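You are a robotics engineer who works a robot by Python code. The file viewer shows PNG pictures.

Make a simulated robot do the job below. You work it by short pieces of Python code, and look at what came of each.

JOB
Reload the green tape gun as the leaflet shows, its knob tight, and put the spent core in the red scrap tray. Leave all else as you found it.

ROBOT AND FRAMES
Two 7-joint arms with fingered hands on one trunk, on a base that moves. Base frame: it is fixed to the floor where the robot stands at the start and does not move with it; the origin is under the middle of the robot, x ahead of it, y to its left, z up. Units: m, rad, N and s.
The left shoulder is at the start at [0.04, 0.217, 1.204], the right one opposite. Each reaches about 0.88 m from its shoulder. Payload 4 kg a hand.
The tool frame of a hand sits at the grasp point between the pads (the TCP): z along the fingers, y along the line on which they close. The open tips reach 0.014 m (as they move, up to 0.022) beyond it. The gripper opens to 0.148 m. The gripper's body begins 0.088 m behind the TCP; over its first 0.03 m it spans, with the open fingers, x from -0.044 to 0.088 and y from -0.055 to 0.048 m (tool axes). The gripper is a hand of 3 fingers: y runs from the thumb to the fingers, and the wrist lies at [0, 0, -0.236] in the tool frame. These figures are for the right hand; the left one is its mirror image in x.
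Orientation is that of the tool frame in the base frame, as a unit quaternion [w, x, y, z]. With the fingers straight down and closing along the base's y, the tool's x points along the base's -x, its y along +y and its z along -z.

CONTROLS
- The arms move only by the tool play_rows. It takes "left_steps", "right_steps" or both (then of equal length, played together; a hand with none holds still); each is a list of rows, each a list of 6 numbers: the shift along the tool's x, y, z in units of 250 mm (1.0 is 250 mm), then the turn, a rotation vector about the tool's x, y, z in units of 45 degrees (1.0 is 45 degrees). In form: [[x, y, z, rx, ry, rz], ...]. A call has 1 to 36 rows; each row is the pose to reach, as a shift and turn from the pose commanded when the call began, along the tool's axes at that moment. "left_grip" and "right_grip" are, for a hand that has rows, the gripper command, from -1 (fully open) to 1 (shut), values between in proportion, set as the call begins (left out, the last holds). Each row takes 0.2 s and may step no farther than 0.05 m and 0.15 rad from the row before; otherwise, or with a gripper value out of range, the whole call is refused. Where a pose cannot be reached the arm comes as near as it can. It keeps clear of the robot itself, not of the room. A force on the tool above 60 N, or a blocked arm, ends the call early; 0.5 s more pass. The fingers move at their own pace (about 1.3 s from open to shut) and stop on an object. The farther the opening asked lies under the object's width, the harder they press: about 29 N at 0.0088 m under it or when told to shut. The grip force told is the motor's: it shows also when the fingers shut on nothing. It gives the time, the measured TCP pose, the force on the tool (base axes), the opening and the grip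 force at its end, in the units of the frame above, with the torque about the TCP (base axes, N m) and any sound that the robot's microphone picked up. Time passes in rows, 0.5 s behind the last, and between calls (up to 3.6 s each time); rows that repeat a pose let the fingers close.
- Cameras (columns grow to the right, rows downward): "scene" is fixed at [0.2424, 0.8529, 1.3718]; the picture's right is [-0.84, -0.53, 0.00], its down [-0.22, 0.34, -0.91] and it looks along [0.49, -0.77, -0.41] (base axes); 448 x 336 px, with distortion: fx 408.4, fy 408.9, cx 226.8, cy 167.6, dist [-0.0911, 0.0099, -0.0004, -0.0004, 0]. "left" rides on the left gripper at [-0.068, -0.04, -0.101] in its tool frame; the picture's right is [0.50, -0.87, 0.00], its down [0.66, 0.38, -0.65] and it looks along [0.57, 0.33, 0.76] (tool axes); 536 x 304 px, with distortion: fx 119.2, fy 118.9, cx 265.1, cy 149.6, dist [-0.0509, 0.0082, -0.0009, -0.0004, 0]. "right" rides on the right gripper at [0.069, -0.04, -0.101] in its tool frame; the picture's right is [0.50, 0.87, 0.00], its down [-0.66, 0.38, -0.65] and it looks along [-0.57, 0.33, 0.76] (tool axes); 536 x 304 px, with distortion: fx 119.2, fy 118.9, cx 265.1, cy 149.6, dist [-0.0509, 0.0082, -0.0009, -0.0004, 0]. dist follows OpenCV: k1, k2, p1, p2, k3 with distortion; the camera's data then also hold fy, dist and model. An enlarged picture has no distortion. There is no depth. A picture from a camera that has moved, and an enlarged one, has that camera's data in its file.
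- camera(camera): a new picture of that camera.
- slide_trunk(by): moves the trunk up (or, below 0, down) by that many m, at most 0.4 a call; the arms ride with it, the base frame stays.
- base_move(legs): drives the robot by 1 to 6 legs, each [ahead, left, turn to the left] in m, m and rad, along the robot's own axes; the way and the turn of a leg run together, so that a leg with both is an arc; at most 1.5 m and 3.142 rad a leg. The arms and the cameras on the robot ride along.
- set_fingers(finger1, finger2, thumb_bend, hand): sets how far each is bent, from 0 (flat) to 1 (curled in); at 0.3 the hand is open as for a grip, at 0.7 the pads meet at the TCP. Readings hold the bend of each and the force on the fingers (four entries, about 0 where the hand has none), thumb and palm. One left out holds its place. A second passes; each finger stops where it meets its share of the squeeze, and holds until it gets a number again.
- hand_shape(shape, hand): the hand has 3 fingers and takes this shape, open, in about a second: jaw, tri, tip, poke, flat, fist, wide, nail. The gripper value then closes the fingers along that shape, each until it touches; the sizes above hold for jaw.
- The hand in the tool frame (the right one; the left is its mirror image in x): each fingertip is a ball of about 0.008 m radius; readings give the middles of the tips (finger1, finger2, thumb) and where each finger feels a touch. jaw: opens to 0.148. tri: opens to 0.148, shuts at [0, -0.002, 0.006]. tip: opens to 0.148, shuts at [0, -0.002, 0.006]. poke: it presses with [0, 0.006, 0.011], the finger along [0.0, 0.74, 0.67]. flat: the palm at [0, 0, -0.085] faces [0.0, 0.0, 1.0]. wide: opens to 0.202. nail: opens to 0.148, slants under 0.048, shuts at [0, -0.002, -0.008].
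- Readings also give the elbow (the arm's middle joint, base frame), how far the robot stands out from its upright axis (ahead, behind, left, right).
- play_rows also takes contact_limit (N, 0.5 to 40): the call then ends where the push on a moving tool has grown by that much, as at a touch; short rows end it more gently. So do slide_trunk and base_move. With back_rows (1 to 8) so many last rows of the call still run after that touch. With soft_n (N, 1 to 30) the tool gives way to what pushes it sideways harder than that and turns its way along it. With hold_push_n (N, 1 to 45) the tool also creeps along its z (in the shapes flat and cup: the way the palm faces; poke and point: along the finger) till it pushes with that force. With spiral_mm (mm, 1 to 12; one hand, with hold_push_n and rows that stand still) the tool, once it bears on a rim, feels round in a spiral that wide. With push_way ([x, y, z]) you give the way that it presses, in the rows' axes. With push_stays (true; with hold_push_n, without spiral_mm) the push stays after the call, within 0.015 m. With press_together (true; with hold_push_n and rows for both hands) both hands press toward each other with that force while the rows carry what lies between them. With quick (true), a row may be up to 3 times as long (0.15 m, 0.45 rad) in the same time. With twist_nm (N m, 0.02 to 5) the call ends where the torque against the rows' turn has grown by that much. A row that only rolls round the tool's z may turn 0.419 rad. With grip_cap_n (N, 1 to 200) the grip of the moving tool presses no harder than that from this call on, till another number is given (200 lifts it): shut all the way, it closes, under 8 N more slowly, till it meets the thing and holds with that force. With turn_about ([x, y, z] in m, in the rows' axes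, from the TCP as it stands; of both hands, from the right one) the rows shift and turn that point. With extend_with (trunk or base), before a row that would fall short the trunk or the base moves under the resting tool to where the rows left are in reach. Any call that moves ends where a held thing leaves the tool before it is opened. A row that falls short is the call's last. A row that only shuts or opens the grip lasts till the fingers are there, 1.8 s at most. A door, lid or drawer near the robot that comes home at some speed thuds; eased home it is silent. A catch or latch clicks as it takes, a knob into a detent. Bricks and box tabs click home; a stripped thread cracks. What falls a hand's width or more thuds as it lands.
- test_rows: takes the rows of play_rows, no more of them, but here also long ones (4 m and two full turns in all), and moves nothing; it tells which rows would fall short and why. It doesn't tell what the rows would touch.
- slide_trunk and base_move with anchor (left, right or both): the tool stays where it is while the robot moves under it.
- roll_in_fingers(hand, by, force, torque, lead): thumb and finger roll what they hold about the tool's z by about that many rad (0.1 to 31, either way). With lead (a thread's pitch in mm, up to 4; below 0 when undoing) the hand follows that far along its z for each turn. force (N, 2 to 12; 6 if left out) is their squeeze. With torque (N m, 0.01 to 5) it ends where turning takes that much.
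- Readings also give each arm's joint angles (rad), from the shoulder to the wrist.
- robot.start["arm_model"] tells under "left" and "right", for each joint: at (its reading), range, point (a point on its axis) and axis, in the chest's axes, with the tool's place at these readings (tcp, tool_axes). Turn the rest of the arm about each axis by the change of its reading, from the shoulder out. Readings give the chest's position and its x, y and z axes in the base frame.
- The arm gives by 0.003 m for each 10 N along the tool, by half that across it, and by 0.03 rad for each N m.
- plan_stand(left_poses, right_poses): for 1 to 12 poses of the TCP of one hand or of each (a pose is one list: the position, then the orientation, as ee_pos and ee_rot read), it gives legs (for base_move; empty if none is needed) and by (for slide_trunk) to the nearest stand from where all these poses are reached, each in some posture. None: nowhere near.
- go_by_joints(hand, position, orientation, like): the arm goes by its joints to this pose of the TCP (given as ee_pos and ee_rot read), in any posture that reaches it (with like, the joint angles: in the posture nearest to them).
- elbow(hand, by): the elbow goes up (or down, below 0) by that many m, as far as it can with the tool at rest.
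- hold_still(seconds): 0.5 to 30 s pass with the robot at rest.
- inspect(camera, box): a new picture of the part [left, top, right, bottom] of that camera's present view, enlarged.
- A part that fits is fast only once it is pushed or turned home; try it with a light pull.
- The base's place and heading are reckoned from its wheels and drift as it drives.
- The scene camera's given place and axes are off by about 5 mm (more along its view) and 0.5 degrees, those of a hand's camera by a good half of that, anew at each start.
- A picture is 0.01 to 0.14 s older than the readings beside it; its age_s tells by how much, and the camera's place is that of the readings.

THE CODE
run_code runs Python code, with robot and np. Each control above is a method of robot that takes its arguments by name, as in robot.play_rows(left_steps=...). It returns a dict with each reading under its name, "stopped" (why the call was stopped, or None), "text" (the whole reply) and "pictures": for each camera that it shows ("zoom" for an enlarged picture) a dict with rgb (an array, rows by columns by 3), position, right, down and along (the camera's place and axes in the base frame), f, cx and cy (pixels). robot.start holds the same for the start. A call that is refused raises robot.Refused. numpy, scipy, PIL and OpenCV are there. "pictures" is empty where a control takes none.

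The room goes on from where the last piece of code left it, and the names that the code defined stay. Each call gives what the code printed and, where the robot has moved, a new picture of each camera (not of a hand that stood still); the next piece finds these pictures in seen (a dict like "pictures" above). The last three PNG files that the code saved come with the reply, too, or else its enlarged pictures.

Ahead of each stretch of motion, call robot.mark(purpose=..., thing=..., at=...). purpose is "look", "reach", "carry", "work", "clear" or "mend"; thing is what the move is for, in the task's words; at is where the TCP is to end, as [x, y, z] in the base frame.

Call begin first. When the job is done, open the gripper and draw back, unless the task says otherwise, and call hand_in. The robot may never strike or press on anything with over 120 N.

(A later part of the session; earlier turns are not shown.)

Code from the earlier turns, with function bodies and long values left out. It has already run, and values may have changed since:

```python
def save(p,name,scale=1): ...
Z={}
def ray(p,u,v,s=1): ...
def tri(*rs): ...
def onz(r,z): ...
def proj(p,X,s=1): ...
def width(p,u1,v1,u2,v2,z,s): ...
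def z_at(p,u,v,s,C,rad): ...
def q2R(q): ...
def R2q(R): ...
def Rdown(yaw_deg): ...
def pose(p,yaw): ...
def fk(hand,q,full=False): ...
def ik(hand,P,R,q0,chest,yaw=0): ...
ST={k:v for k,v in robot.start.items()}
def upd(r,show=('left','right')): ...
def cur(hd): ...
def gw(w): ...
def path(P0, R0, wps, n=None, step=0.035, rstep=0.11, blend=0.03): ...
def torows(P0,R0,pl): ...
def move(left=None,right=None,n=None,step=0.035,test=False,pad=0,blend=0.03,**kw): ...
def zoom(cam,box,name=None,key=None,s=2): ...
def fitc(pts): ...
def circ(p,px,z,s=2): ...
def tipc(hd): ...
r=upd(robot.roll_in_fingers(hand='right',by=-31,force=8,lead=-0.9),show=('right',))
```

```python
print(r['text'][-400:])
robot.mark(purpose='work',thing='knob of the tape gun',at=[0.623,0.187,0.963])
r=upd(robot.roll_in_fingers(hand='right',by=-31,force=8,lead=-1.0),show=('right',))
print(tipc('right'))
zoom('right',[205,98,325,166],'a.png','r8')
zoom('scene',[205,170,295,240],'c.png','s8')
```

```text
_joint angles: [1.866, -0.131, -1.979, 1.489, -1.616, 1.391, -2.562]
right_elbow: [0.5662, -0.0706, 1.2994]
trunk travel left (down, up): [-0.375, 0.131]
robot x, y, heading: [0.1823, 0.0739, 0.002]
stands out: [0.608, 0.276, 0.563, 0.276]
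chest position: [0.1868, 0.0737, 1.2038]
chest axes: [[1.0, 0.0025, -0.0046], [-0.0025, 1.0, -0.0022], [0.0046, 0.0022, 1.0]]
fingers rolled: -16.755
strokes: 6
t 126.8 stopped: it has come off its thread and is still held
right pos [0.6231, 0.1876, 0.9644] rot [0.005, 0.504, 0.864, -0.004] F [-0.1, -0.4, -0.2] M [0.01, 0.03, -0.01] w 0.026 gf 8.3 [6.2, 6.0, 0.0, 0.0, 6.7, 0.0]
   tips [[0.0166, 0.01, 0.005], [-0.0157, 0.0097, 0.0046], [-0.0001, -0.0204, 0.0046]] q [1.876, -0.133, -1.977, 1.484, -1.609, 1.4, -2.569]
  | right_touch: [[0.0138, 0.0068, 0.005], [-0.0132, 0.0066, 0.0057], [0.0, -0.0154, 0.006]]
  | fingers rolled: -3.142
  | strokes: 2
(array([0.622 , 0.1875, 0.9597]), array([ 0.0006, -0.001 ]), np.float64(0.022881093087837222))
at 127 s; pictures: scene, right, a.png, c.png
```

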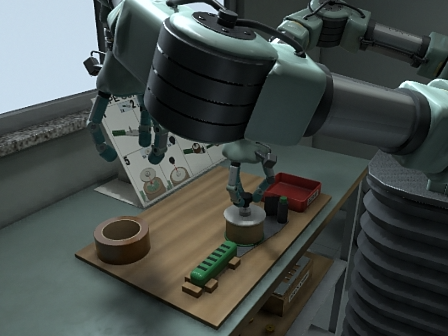

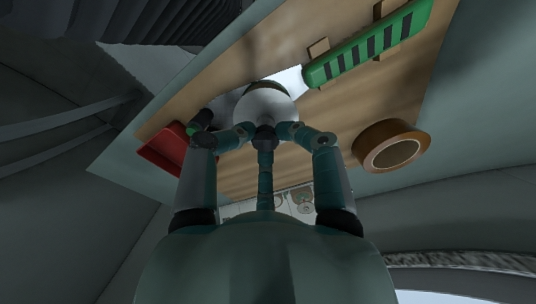

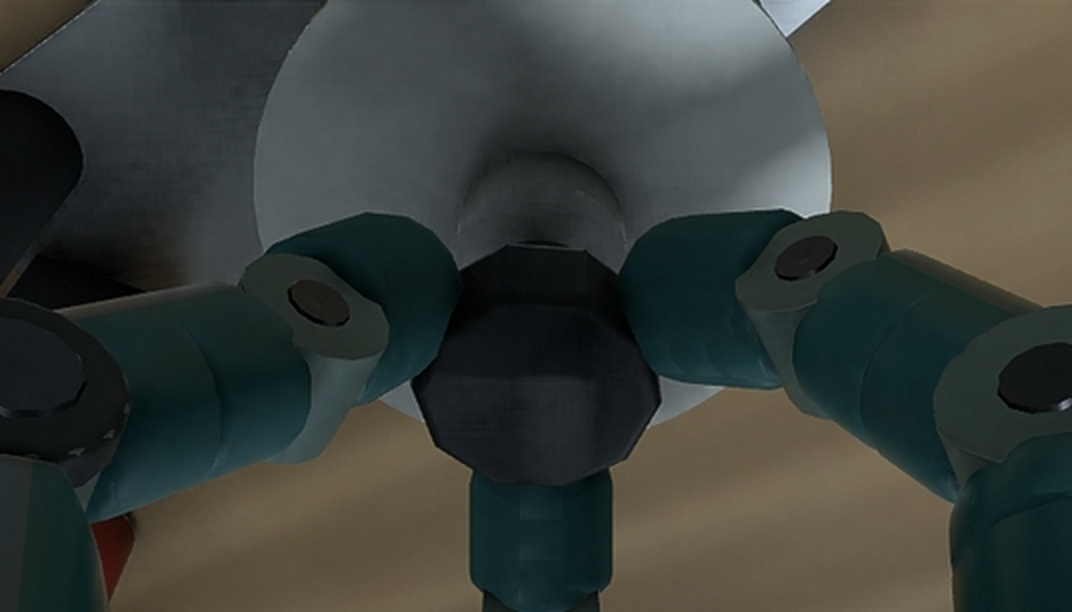

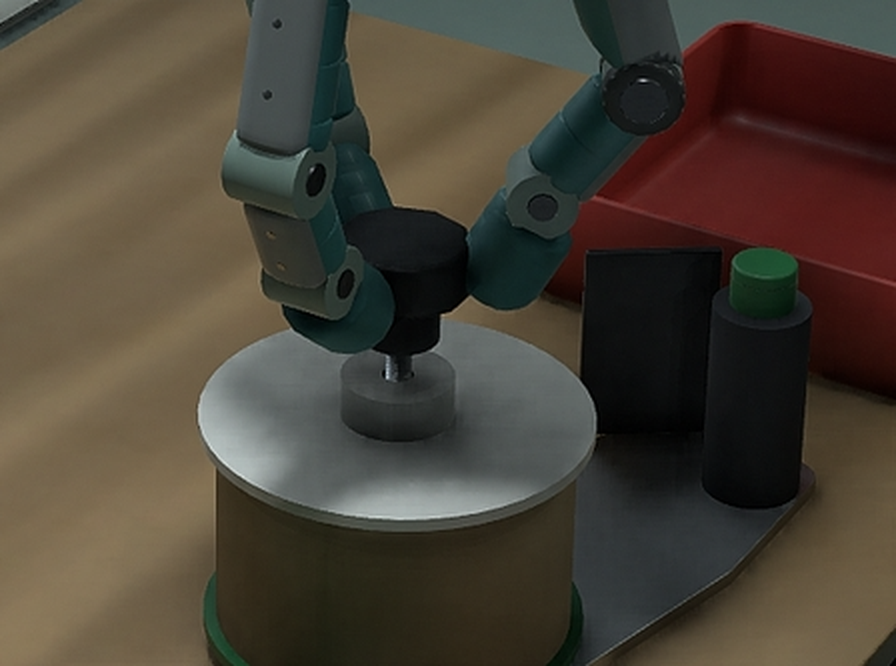

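```python
PK,RK=cur('right'); QK=list(ST['right_joint angles'])
robot.mark(purpose='carry',thing='knob of the tape gun',at=[0.623,0.1876,1.0])
r=move(right=[(PK+[0,0,0.035],RK)],n=4)
zoom('scene',[205,170,295,240],'c.png','s9')
kw=dict(left=[([0.66,0.36,1.10],Rdown(25)),([0.63,0.21,1.02],Rdown(25)),([0.6235,0.1875,0.975],Rdown(25))],right=[([0.615,0.10,1.04],Rdown(-68)),([0.58,-0.27,1.07],Rdown(-115))])
move(**kw,test=True)
```

```text
t 128.0 stopped: None
right pos [0.6236, 0.1891, 1.0016] rot [0.005, 0.504, 0.864, -0.004] F [-0.3, -0.3, 0.4] M [0.0, 0.0, 0.02] w 0.0266 gf 29.3 [24.5, 24.9, 0.0, 0.0, 26.1, 0.0]
   tips [[0.0169, 0.0088, 0.0053], [-0.0147, 0.0099, 0.0046], [0.0004, -0.0187, 0.0051]] q [1.939, -0.124, -1.943, 1.478, -1.569, 1.456, -2.615]
  | right_touch: [[0.0142, 0.0082, 0.0058], [-0.0114, 0.0082, 0.0053], [0.0003, -0.016, 0.0058]]
  | right joints allow a turn about the tool's z of: [5.585, -0.349]
16 every row is in reach
left fingertips at the last pose, as now bent (base frame): [[0.645, 0.219, 0.969], [0.586, 0.192, 0.969], [0.64, 0.154, 0.969]]
right fingertips at the last pose, as now bent (base frame): [[0.595, -0.261, 1.063], [0.583, -0.289, 1.064], [0.563, -0.264, 1.063]]
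at 128 s; pictures: scene, right, c.png
```

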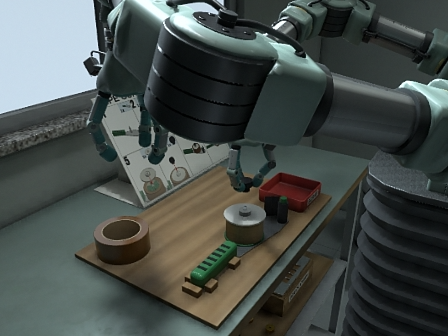

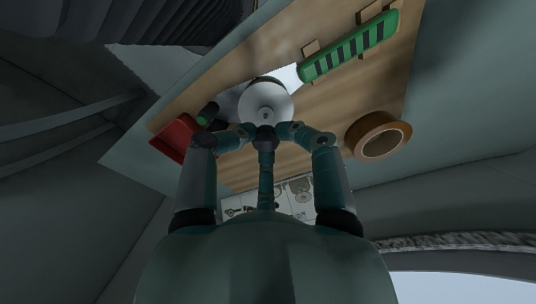

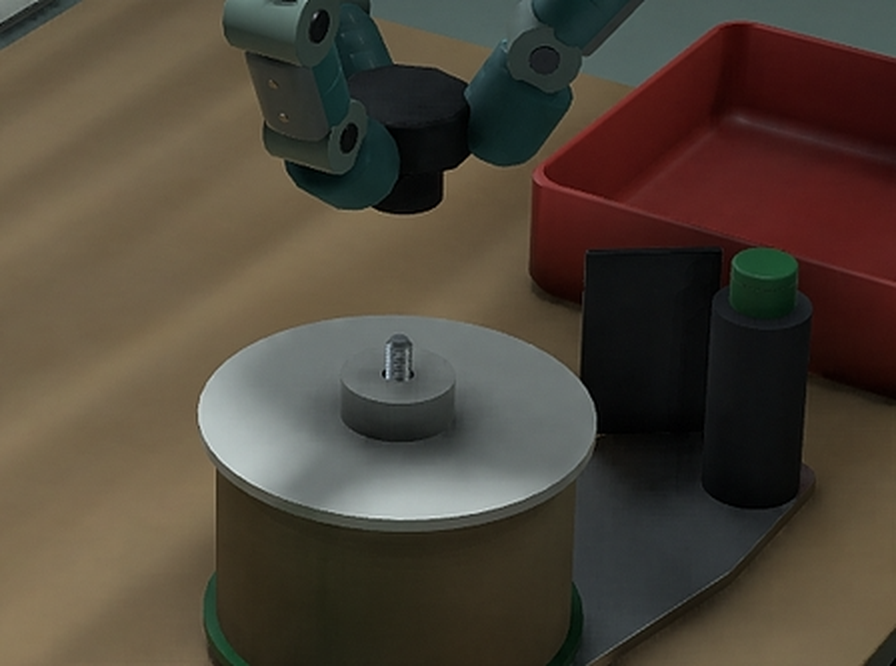

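```python
zoom('right',[205,78,325,146],'a.png','r9')
zoom('right',[330,100,440,163],'b.png','r9roll')
zoom('left',[325,72,415,123],None,'l9')
zoom('left',[240,0,350,63],None,'l9roll')
robot.mark(purpose='reach',thing='disc on the tape gun',at=[0.6235,0.1875,0.975])
r=move(**kw,left_grip=gw(0.046))
zoom('left',[205,78,325,146],'c.png','l10')
```

```text
t 132.6 stopped: None
left pos [0.6236, 0.1877, 0.9741] rot [0.001, -0.215, 0.977, 0.002] F [-0.3, -0.2, 0.0] M [-0.02, 0.04, -0.04] w 0.0452 gf 0.1 [0.1, 0.0, 0.1, 0.1, 0.0, 0.1]
   tips [[-0.0265, 0.0154, 0.0063], [0.0261, 0.0146, 0.0062], [-0.0004, -0.0308, 0.0058]] q [1.492, 0.557, -1.435, 1.977, -2.306, 2.079, -0.431]
right pos [0.5802, -0.2713, 1.0682] rot [-0.002, 0.843, 0.537, -0.002] F [0.0, 0.5, 0.4] M [-0.02, -0.03, -0.02] w 0.0263 gf 28.9 [25.4, 26.2, 0.0, 0.0, 28.1, 0.0]
   tips [[0.0157, 0.0094, 0.0037], [-0.0158, 0.0087, 0.0052], [0.0004, -0.0187, 0.0051]] q [2.325, 1.101, -2.189, 2.059, -1.817, 1.803, -2.424]
  | right_touch: [[0.0136, 0.0078, 0.0047], [-0.0137, 0.0082, 0.0057], [-0.0005, -0.0161, 0.0051]]
  | left joints allow a turn about the tool's z of: [2.793, -3.84]
  | right joints allow a turn about the tool's z of: [5.585, -0.524]
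at 133 s; pictures: scene, right, left, a.png, b.png, c.png
```

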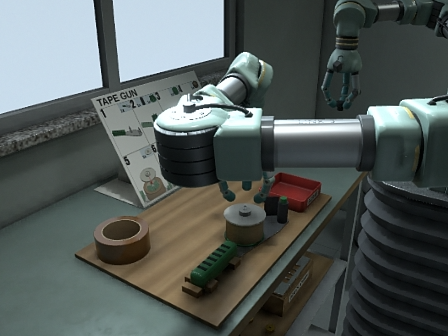

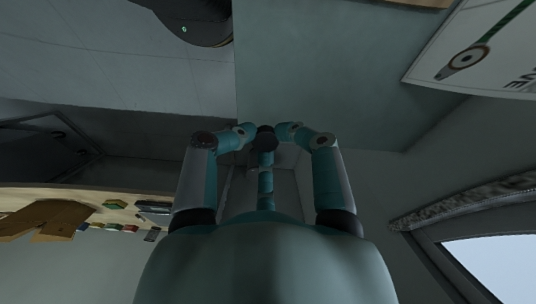

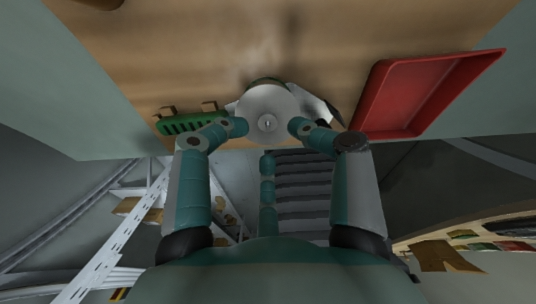

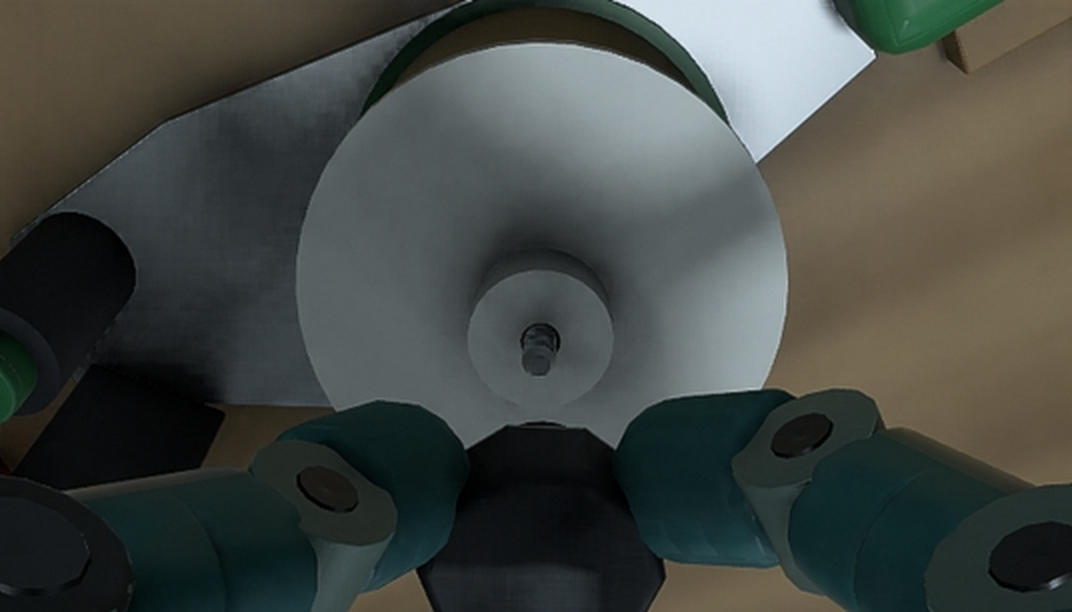

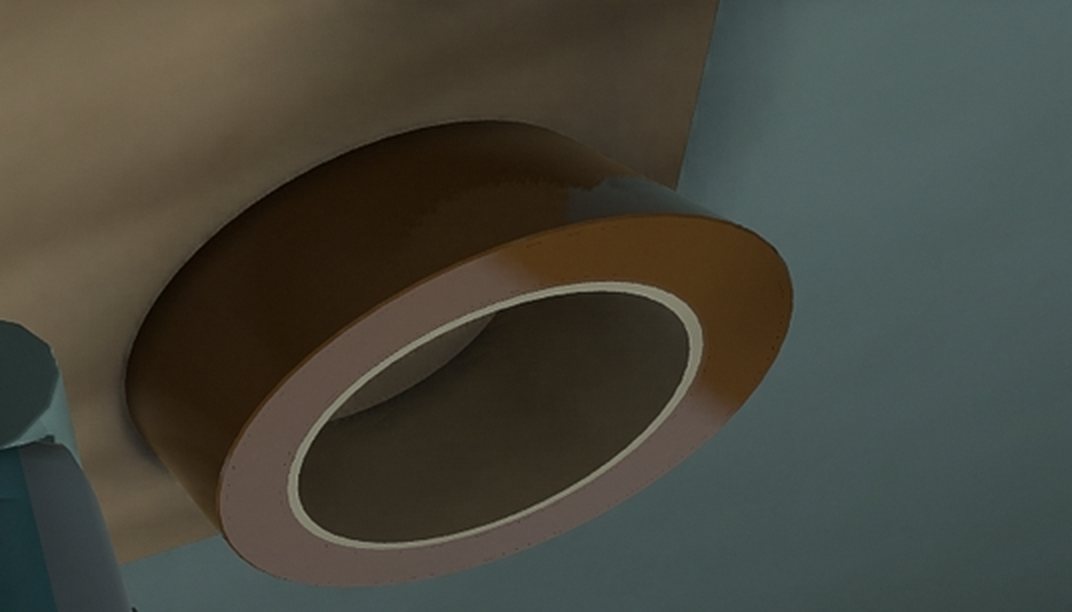

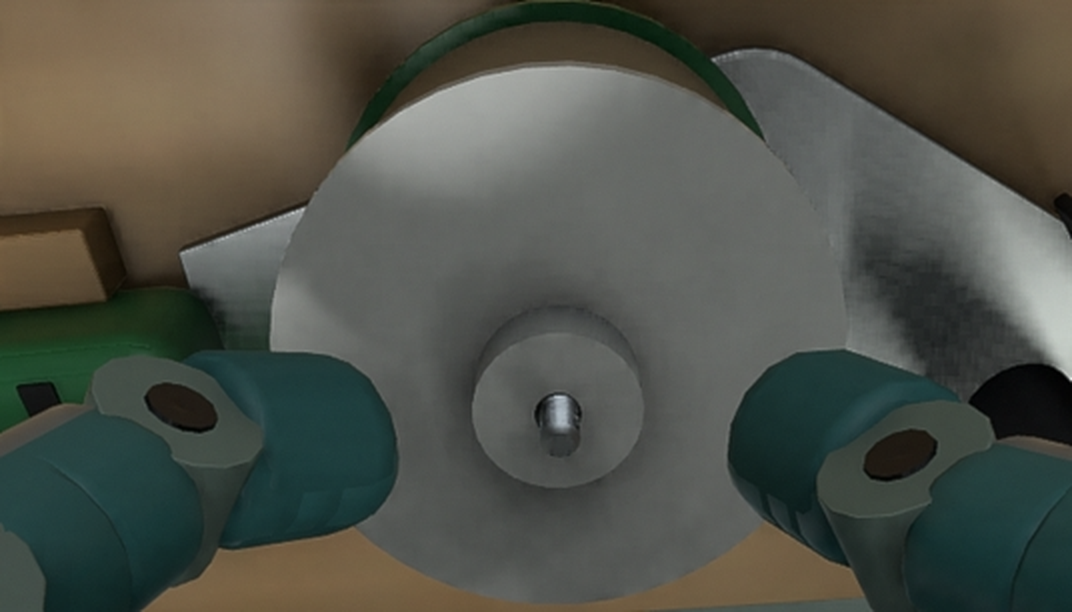

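```python
d10=[(272,320),(285,250),(320,182),(400,112),(480,78),(560,66),(640,78),(720,110),(800,182),(838,260),(847,330),(762,521),(700,570),(630,596),(560,603),(470,592),(400,562),(355,528)]
b10=[(472,410),(485,368),(520,340),(558,332),(600,343),(632,372),(644,410),(630,452),(595,480),(558,488),(518,479),(485,450)]
for z in (0.914,0.918,0.922): print(z,circ(Z['l10'],d10,z),circ(Z['l10'],b10,z+0.01))
d9=[(297,275),(315,185),(360,120),(440,62),(540,43),(640,62),(725,120),(772,190),(788,280),(765,385),(335,408)]
for z in (0.914,0.918,0.922): print('r9',z,circ(Z['r9'],d9,z))
P,R=cur('left'); tips=np.array(ST['left_fingertips'])@R.T+P
print(proj(Z['l10'],tips,2))
ri=[(299,487),(330,420),(400,362),(494,313),(600,292),(660,302),(689,340),(670,400),(600,468),(490,523),(390,544),(325,531)]
for z in (0.902,0.906,0.91): print('roll',z,circ(Z['r9roll'],ri,z))
save(Z['l9roll'],'a.png',2)
zoom('scene',[205,170,295,240],'c.png','s10')
```

```text
0.914 (array([0.621 , 0.1851]), np.float64(0.04864415428349311), np.float64(0.00022932838807074963)) (array([0.6205, 0.1853]), np.float64(0.014133572012479338), np.float64(0.00011116201951802059))
0.918 (array([0.623, 0.185]), np.float64(0.047454083230691314), np.float64(0.00022371790762864828)) (array([0.6226, 0.1851]), np.float64(0.013765270461669955), np.float64(0.00010826528936774601))
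0.922 (array([0.625 , 0.1849]), np.float64(0.04626401217787797), np.float64(0.00021810742718654681)) (array([0.6248, 0.185 ]), np.float64(0.013396968910874671), np.float64(0.00010536855921742551))
r9 0.914 (array([0.6253, 0.1881]), np.float64(0.04537117728961185), np.float64(0.00016082340229901736))
r9 0.918 (array([0.6237, 0.189 ]), np.float64(0.044389648305519835), np.float64(0.00015734425892856757))
r9 0.922 (array([0.6222, 0.1899]), np.float64(0.04340811932143323), np.float64(0.0001538651155581268))
[[321.8713 455.368 ]
 [543.1645 719.606 ]
 [761.0856 453.726 ]]
roll 0.902 (array([0.8193, 0.3689]), np.float64(0.038690771043479136), np.float64(0.0002556830853111633))
roll 0.906 (array([0.8139, 0.366 ]), np.float64(0.037904772647454656), np.float64(0.000250488913948836))
roll 0.91 (array([0.8086, 0.3632]), np.float64(0.03711877425145977), np.float64(0.00024529474258647757))
at 133 s; pictures: a.png, c.png
```

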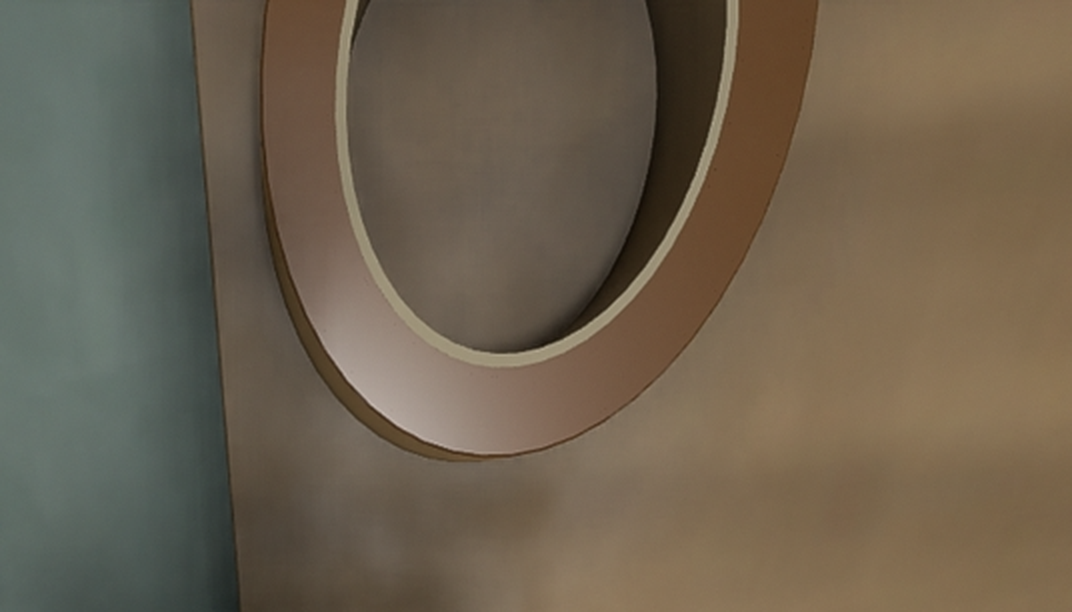

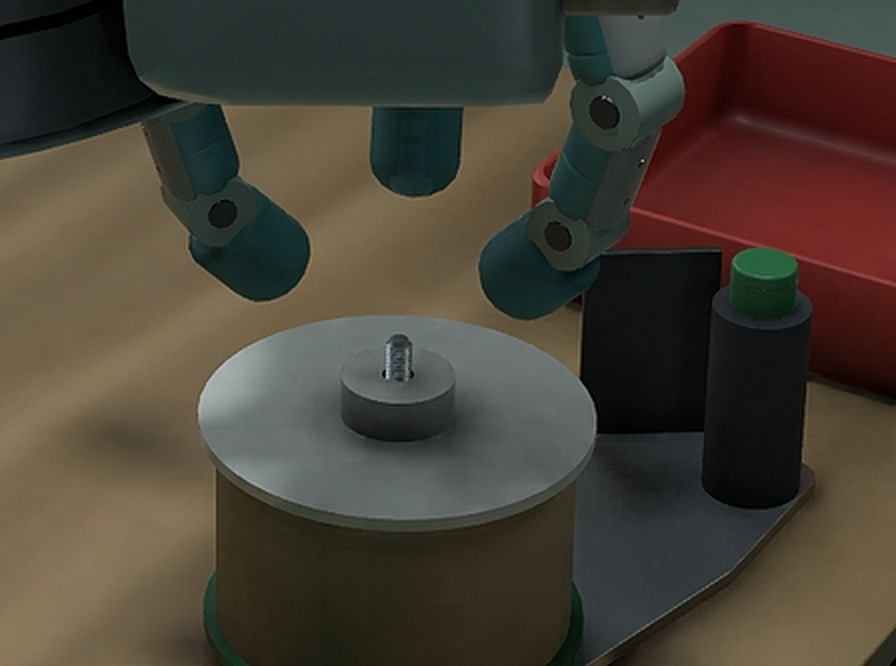

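```python
robot.mark(purpose='reach',thing='disc on the tape gun',at=[0.6235,0.1875,0.933])
r=move(left=[([0.6235,0.1875,0.946],Rdown(25))],n=3,left_grip=gw(0.038))
r=move(left=[([0.6235,0.1875,0.928],Rdown(25))],n=8,contact_limit=2.5)
zoom('left',[205,98,325,166],'a.png','l11')
zoom('scene',[205,170,295,240],'c.png','s11')
```

```text
t 133.8 stopped: None
left pos [0.6238, 0.1883, 0.9475] rot [-0.003, -0.218, 0.976, -0.001] F [-0.4, -0.6, 0.2] M [0.01, 0.04, 0.01] w 0.0379 gf 0.1 [0.0, 0.0, 0.0, 0.0, 0.0, 0.0]
   tips [[-0.0237, 0.0126, 0.0049], [0.0233, 0.0133, 0.0059], [-0.0004, -0.0268, 0.0059]] q [1.435, 0.564, -1.45, 1.974, -2.337, 2.032, -0.414]
  | right_touch: [[0.013, 0.0082, 0.0045], [-0.0127, 0.0078, 0.005], [0.0001, -0.0158, 0.0046]]
  | left joints allow a turn about the tool's z of: [2.793, -3.84]
t 135.6 stopped: stopped in row 7 (left hand): the force on the tool changed by as much as was asked; the commanded pose now lies on the row's line, as far along as the tool got
left pos [0.6237, 0.1885, 0.9356] rot [0.001, -0.217, 0.976, 0.002] F [-1.1, 0.5, 1.9] M [0.01, 0.06, -0.01] w 0.0394 gf 0.2 [0.3, 0.7, 0.0, 0.0, 0.1, 0.1]
   tips [[-0.0229, 0.0144, 0.0063], [0.0234, 0.0132, 0.0059], [-0.0004, -0.0268, 0.0059]] q [1.419, 0.559, -1.466, 1.974, -2.358, 2.014, -0.4]
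  | left_touch: [[-0.0243, 0.0123, 0.015], [0.0241, 0.0105, 0.0152], -]
  | right_touch: [[0.0134, 0.0078, 0.0048], [-0.0119, 0.0071, 0.0052], [-0.0001, -0.0162, 0.0053]]
  | left joints allow a turn about the tool's z of: [2.793, -3.84]
  | stopped in row 7 (left hand): the force on the tool changed by as much as was asked; the commanded pose now lies on the row's line, as far along as the tool got
at 136 s; pictures: scene, left, a.png, c.png
```

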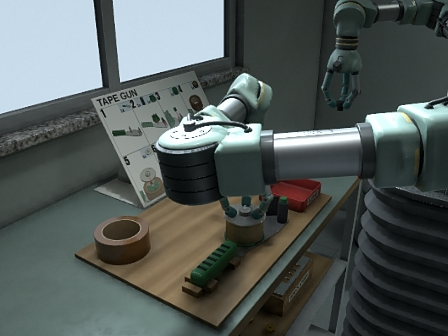

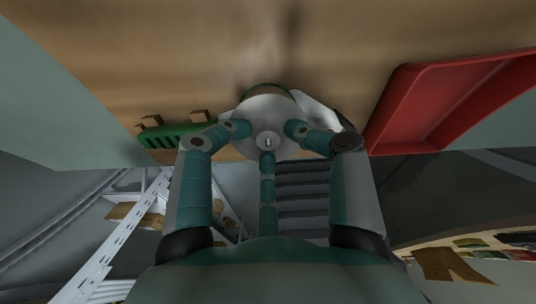

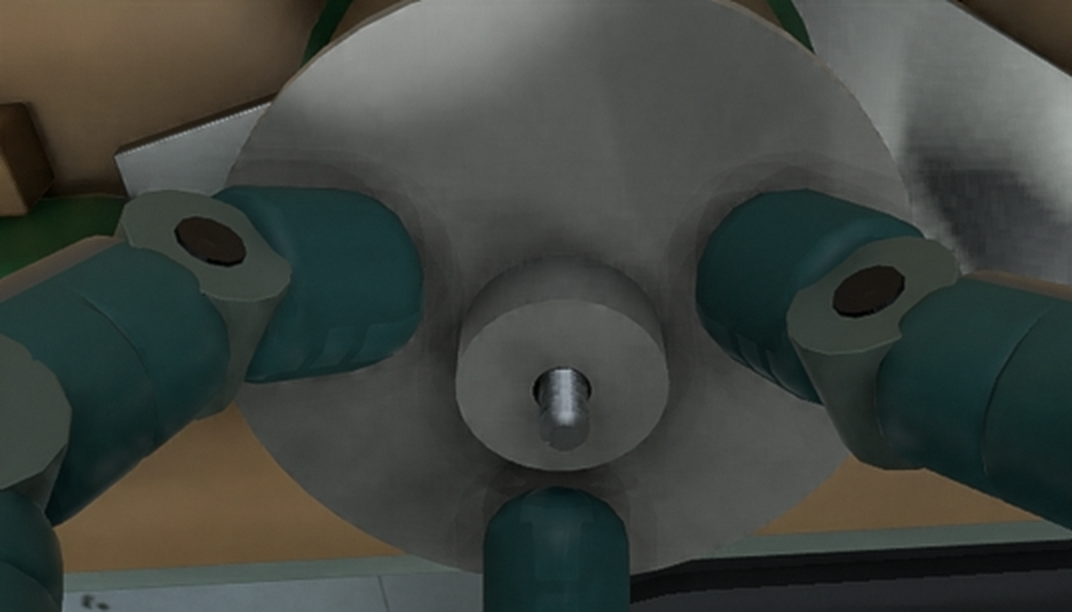

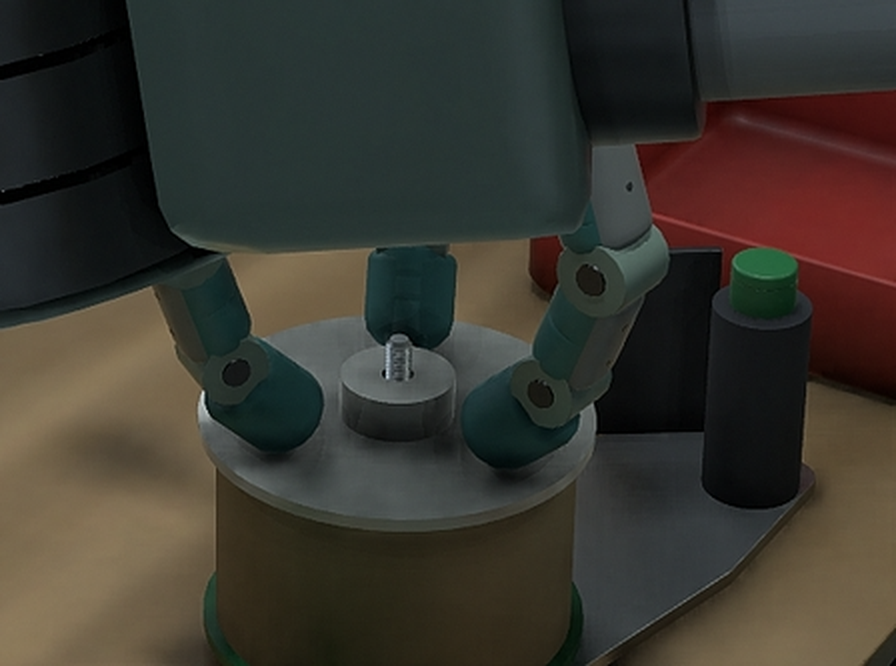

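```python
robot.mark(purpose='reach',thing='disc on the tape gun',at=[0.6237,0.1885,0.9356])
r=upd(robot.play_rows(left_steps=[[0]*6],left_grip=1,grip_cap_n=10),show=('left',))
print(tipc('left'))
PD,RD=cur('left')
zoom('left',[205,98,325,166],'a.png','l12')
zoom('scene',[205,170,295,240],'c.png','s12')
```

```text
t 136.5 stopped: None
left pos [0.6234, 0.188, 0.9361] rot [0.001, -0.217, 0.976, 0.001] F [0.6, -0.7, 2.8] M [0.01, 0.03, 0.02] w 0.0218 gf 2.6 [2.1, 2.6, 0.1, 0.1, 1.0, 0.0]
   tips [[-0.0171, 0.0082, 0.0059], [0.0168, 0.0098, 0.0066], [-0.0004, -0.0202, 0.0058]] q [1.419, 0.559, -1.466, 1.974, -2.358, 2.016, -0.4]
  | left_mean force: [-0.06, 0.43, 1.19]
  | left_touch: [[-0.0145, 0.0061, 0.0112], [0.0155, 0.0062, 0.0118], [0.0, -0.0132, 0.006]]
  | right_mean force: [-0.05, 0.05, 0.12]
  | right_touch: [[0.0125, 0.008, 0.0051], [-0.0124, 0.0064, 0.0053], [-0.0003, -0.0163, 0.0044]]
  | left joints allow a turn about the tool's z of: [2.793, -3.84]
(array([0.6234, 0.1873, 0.93  ]), array([ 0.0003, -0.0007]), np.float64(0.0230766486782258))
at 136 s; pictures: scene, left, a.png, c.png
```

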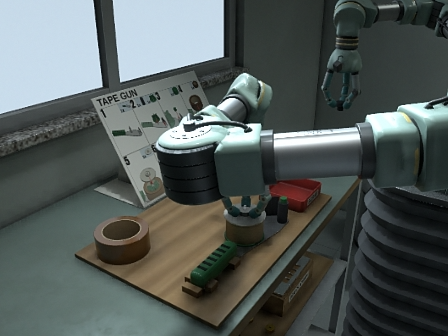

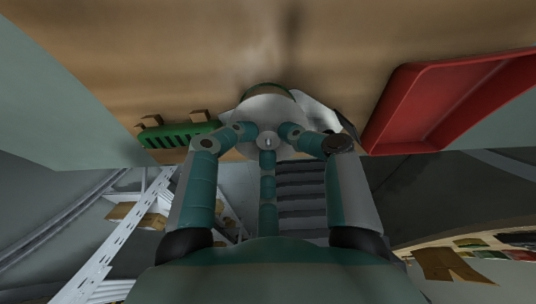

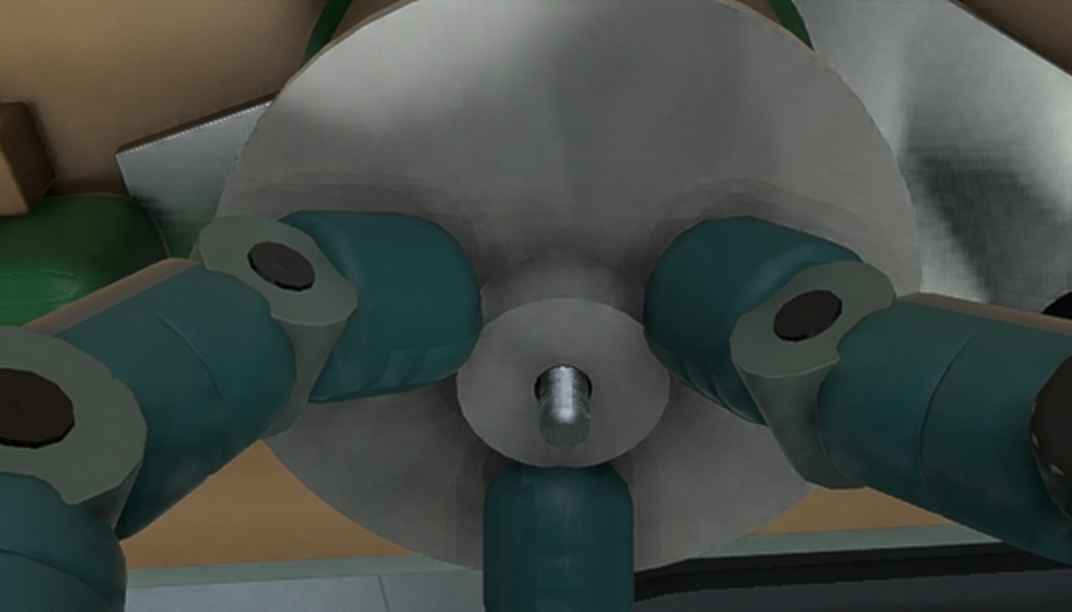

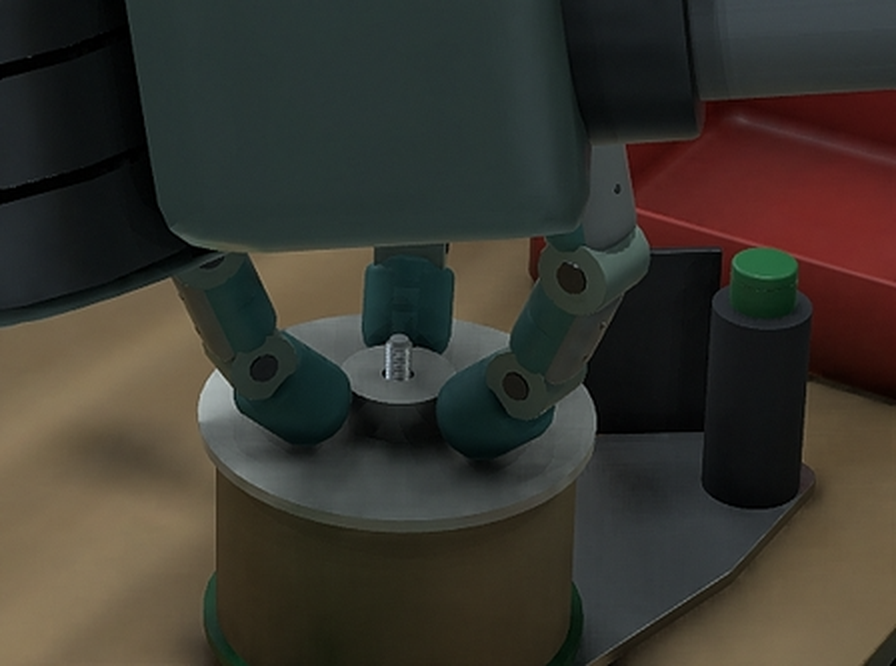

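```python
robot.mark(purpose='carry',thing='disc on the tape gun',at=[0.6234,0.188,0.976])
rows=[[0,0,-d/0.25,0,0,0] for d in (0,0.002,0.007,0.014,0.022,0.031,0.04)]
r=upd(robot.play_rows(left_steps=rows),show=('left',))
zoom('left',[205,98,325,166],'a.png','l13')
zoom('scene',[205,170,295,240],'c.png','s13')
```

```text
t 138.5 stopped: None
left pos [0.6238, 0.1875, 0.9773] rot [0.001, -0.217, 0.976, 0.001] F [-1.2, -0.6, 0.5] M [0.02, 0.02, -0.01] w 0.0229 gf 10.2 [8.3, 8.2, 0.0, 0.0, 8.4, 0.1]
   tips [[-0.0149, 0.0094, 0.0053], [0.0152, 0.009, 0.0046], [-0.0003, -0.018, 0.0049]] q [1.501, 0.56, -1.442, 1.984, -2.295, 2.07, -0.415]
  | left_touch: [[-0.0101, 0.0045, 0.0065], [0.0116, 0.0054, 0.0049], [0.0006, -0.0132, 0.0056]]
  | right_touch: [[0.0126, 0.0084, 0.005], [-0.013, 0.0071, 0.0048], [-0.0004, -0.0154, 0.0047]]
  | left joints allow a turn about the tool's z of: [2.793, -3.84]
at 139 s; pictures: scene, left, a.png, c.png
```

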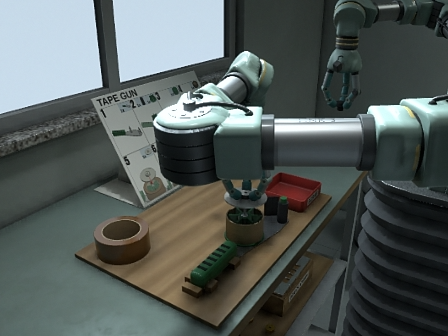

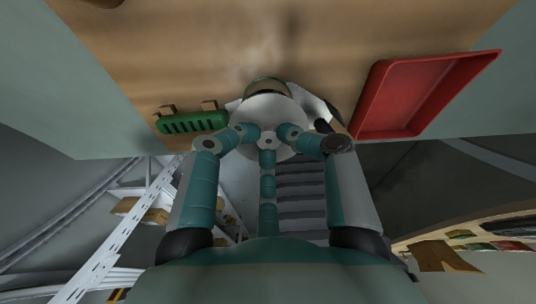

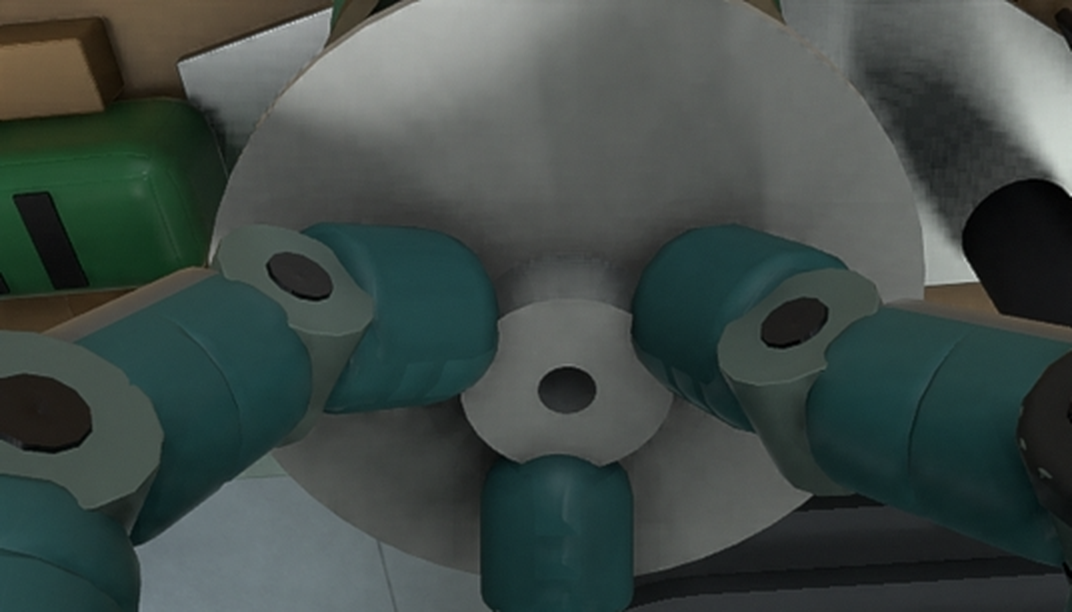

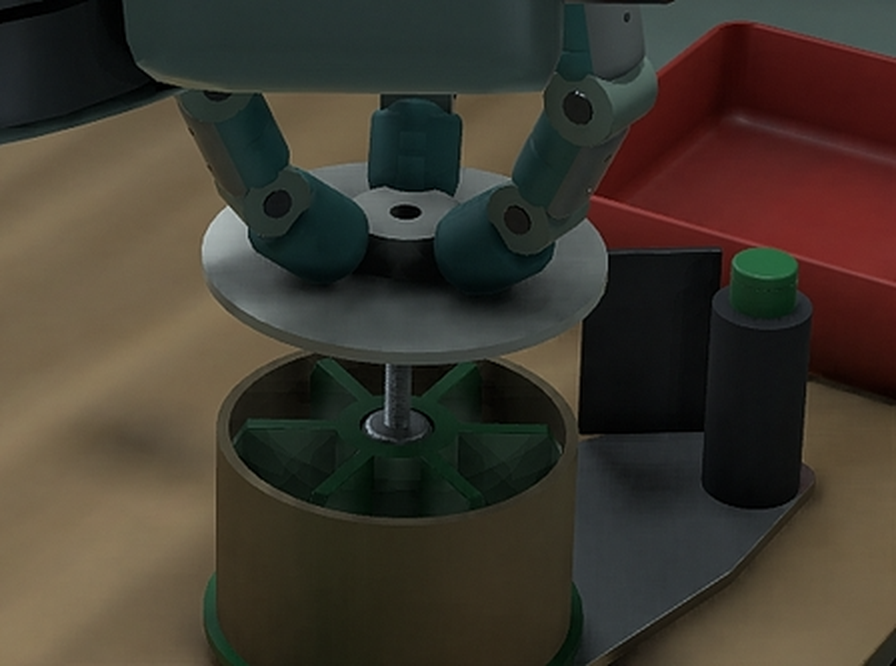

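```python
sc=robot.start['pictures']['scene']
print('leaflet foot',onz(ray(sc,144,207),0.851),onz(ray(sc,232,154),0.851),'board far corners',onz(ray(sc,75,255),0.861),onz(ray(sc,218,165),0.861))
robot.mark(purpose='carry',thing='disc on the tape gun',at=[0.755,0.16,0.880])
r=move(left=[([0.755,0.16,0.977],Rdown(25)),([0.755,0.16,0.889],Rdown(25))],step=0.03,blend=0.04)
r=move(left=[([0.755,0.16,0.872],Rdown(25))],n=6,contact_limit=2.5)
zoom('left',[205,98,325,166],'a.png','l14')
```

```text
leaflet foot [0.9126 0.1933 0.851 ] [ 0.9103 -0.2353  0.851 ] board far corners [0.8822 0.4369 0.861 ] [ 0.8868 -0.1142  0.861 ]
t 141.1 stopped: None
left pos [0.7564, 0.1603, 0.8884] rot [0.0, -0.217, 0.976, -0.002] F [0.1, -0.1, 0.0] M [0.0, -0.02, -0.03] w 0.0232 gf 10.1 [7.9, 7.5, 0.0, 0.0, 9.8, 0.0]
   tips [[-0.015, 0.0083, 0.0049], [0.0149, 0.0075, 0.0051], [-0.0006, -0.0187, 0.0044]] q [1.395, 0.323, -1.515, 1.306, -2.314, 1.838, -0.733]
  | left_touch: [[-0.0118, 0.0046, 0.0063], [0.0107, 0.0051, 0.0051], [0.0003, -0.0137, 0.0052]]
  | right_touch: [[0.0131, 0.0082, 0.0048], [-0.0132, 0.0076, 0.0049], [-0.0007, -0.0165, 0.0048]]
  | left joints allow a turn about the tool's z of: [2.443, -4.014]
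t 142.7 stopped: stopped in row 5 (left hand): the force on the tool changed by as much as was asked; the commanded pose now lies on the row's line, as far along as the tool got
left pos [0.7539, 0.1595, 0.8785] rot [0.0, -0.217, 0.976, -0.003] F [1.1, 0.7, 1.7] M [-0.03, -0.06, 0.01] w 0.0232 gf 10.4 [9.4, 7.4, 0.0, 0.1, 12.2, 0.0]
   tips [[-0.015, 0.0083, 0.0049], [0.0149, 0.0075, 0.0051], [-0.0006, -0.0187, 0.0044]] q [1.377, 0.325, -1.518, 1.307, -2.318, 1.819, -0.723]
  | left_touch: [[-0.0119, 0.0053, 0.0056], [0.011, 0.0044, 0.0051], [-0.0005, -0.0135, 0.0055]]
  | right_touch: [[0.0138, 0.0067, 0.0049], [-0.0129, 0.0069, 0.0052], [-0.0001, -0.0163, 0.0051]]
  | left joints allow a turn about the tool's z of: [2.443, -4.014]
  | stopped in row 5 (left hand): the force on the tool changed by as much as was asked; the commanded pose now lies on the row's line, as far along as the tool got
at 143 s; pictures: scene, left, a.png
```

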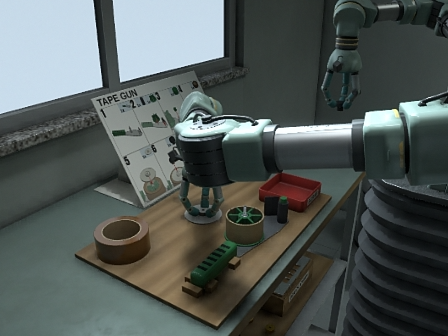

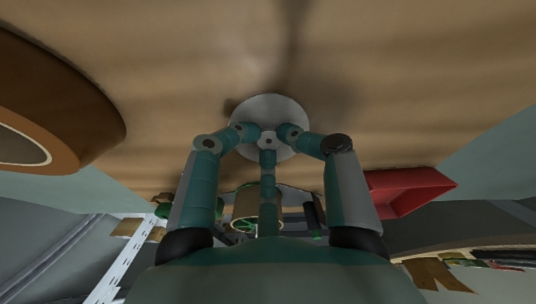

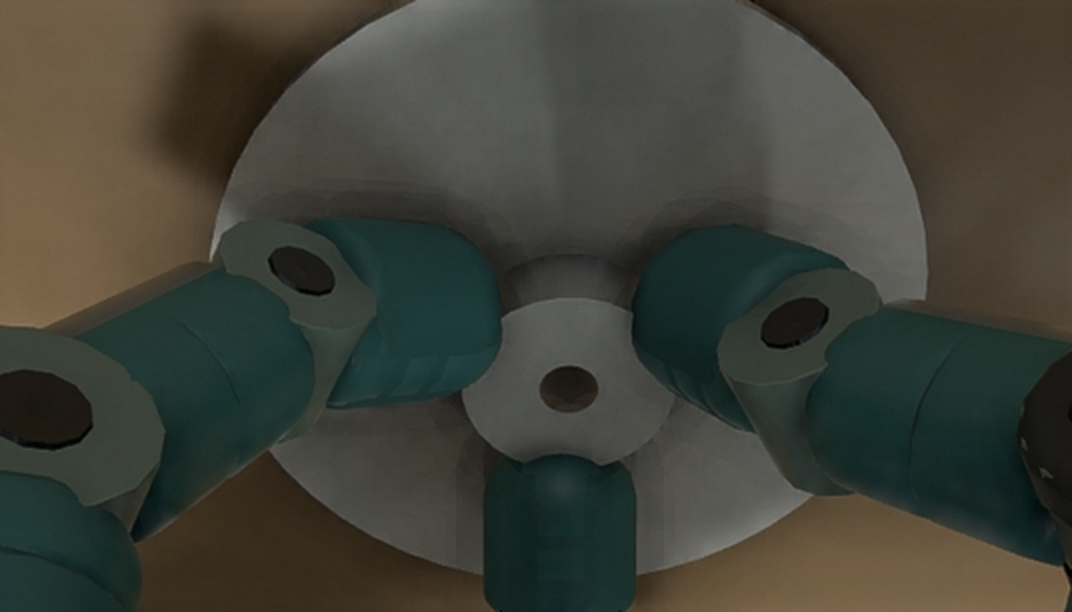

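```python
PB,RB=cur('left')
for nm,a in [('-x',(300,57)),('-x',(600,247)),('+y',(628,312)),('+y',(520,548)),('-y',(243,70)),('-y',(198,340)),('+x',(230,446)),('+x',(470,560))]:
    print(nm,onz(ray(Z['r3t'],*a,2),0.898))
zoom('left',[0,60,150,200],None,'l14roll')
robot.mark(purpose='clear',thing='disc on the tape gun',at=[0.754,0.16,0.90])
r=upd(robot.play_rows(left_steps=[[0,0,-0.001/0.25,0,0,0],[0,0,-0.004/0.25,0,0,0]],left_grip=gw(0.04)),show=('left',))
robot.mark(purpose='reach',thing='spent core',at=[0.6235,0.1878,0.95])
r=move(left=[([0.752,0.161,0.985],Rdown(25)),([0.6235,0.1878,0.985],Rdown(25)),([0.6235,0.1878,0.95],Rdown(25))],step=0.03,blend=0.045,left_grip=gw(0.104))
zoom('left',[195,70,335,150],'a.png','l15')
zoom('scene',[185,170,295,250],'c.png','s15')
```

```text
-x [ 0.5551 -0.0772  0.898 ]
-x [0.5549 0.0111 0.898 ]
+y [0.5665 0.0265 0.898 ]
+y [0.6582 0.0287 0.898 ]
-y [ 0.5655 -0.0897  0.898 ]
-y [ 0.6422 -0.0881  0.898 ]
+x [ 0.6725 -0.0726  0.898 ]
+x [0.6722 0.0143 0.898 ]
t 143.7 stopped: None
left pos [0.7545, 0.1592, 0.8836] rot [-0.001, -0.217, 0.976, -0.002] F [0.4, 0.0, -0.5] M [0.02, 0.01, 0.03] w 0.0386 gf 0.0 [0.1, 0.1, 0.0, 0.0, 0.1, 0.0]
   tips [[-0.0232, 0.0115, 0.0044], [0.0218, 0.0133, 0.005], [-0.0002, -0.0275, 0.0057]] q [1.386, 0.323, -1.52, 1.306, -2.314, 1.826, -0.728]
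  | right_touch: [[0.0142, 0.0067, 0.0052], [-0.0132, 0.0066, 0.0054], [0.0003, -0.0159, 0.0055]]
  | left joints allow a turn about the tool's z of: [2.443, -4.014]
t 146.4 stopped: None
left pos [0.6231, 0.1879, 0.9489] rot [0.0, -0.214, 0.977, 0.002] F [-0.2, -0.1, -0.4] M [-0.01, -0.03, 0.04] w 0.1029 gf 0.1 [0.0, 0.0, 0.0, 0.0, 0.0, 0.1]
   tips [[-0.0522, 0.0299, 0.0058], [0.0522, 0.0297, 0.0062], [-0.0012, -0.0602, 0.0057]] q [1.459, 0.564, -1.484, 1.979, -2.314, 2.002, -0.394]
  | right_touch: [[0.013, 0.0077, 0.0047], [-0.0135, 0.0073, 0.0052], [-0.0001, -0.0163, 0.0051]]
  | left joints allow a turn about the tool's z of: [2.793, -3.84]
at 146 s; pictures: scene, left, a.png, c.png
```

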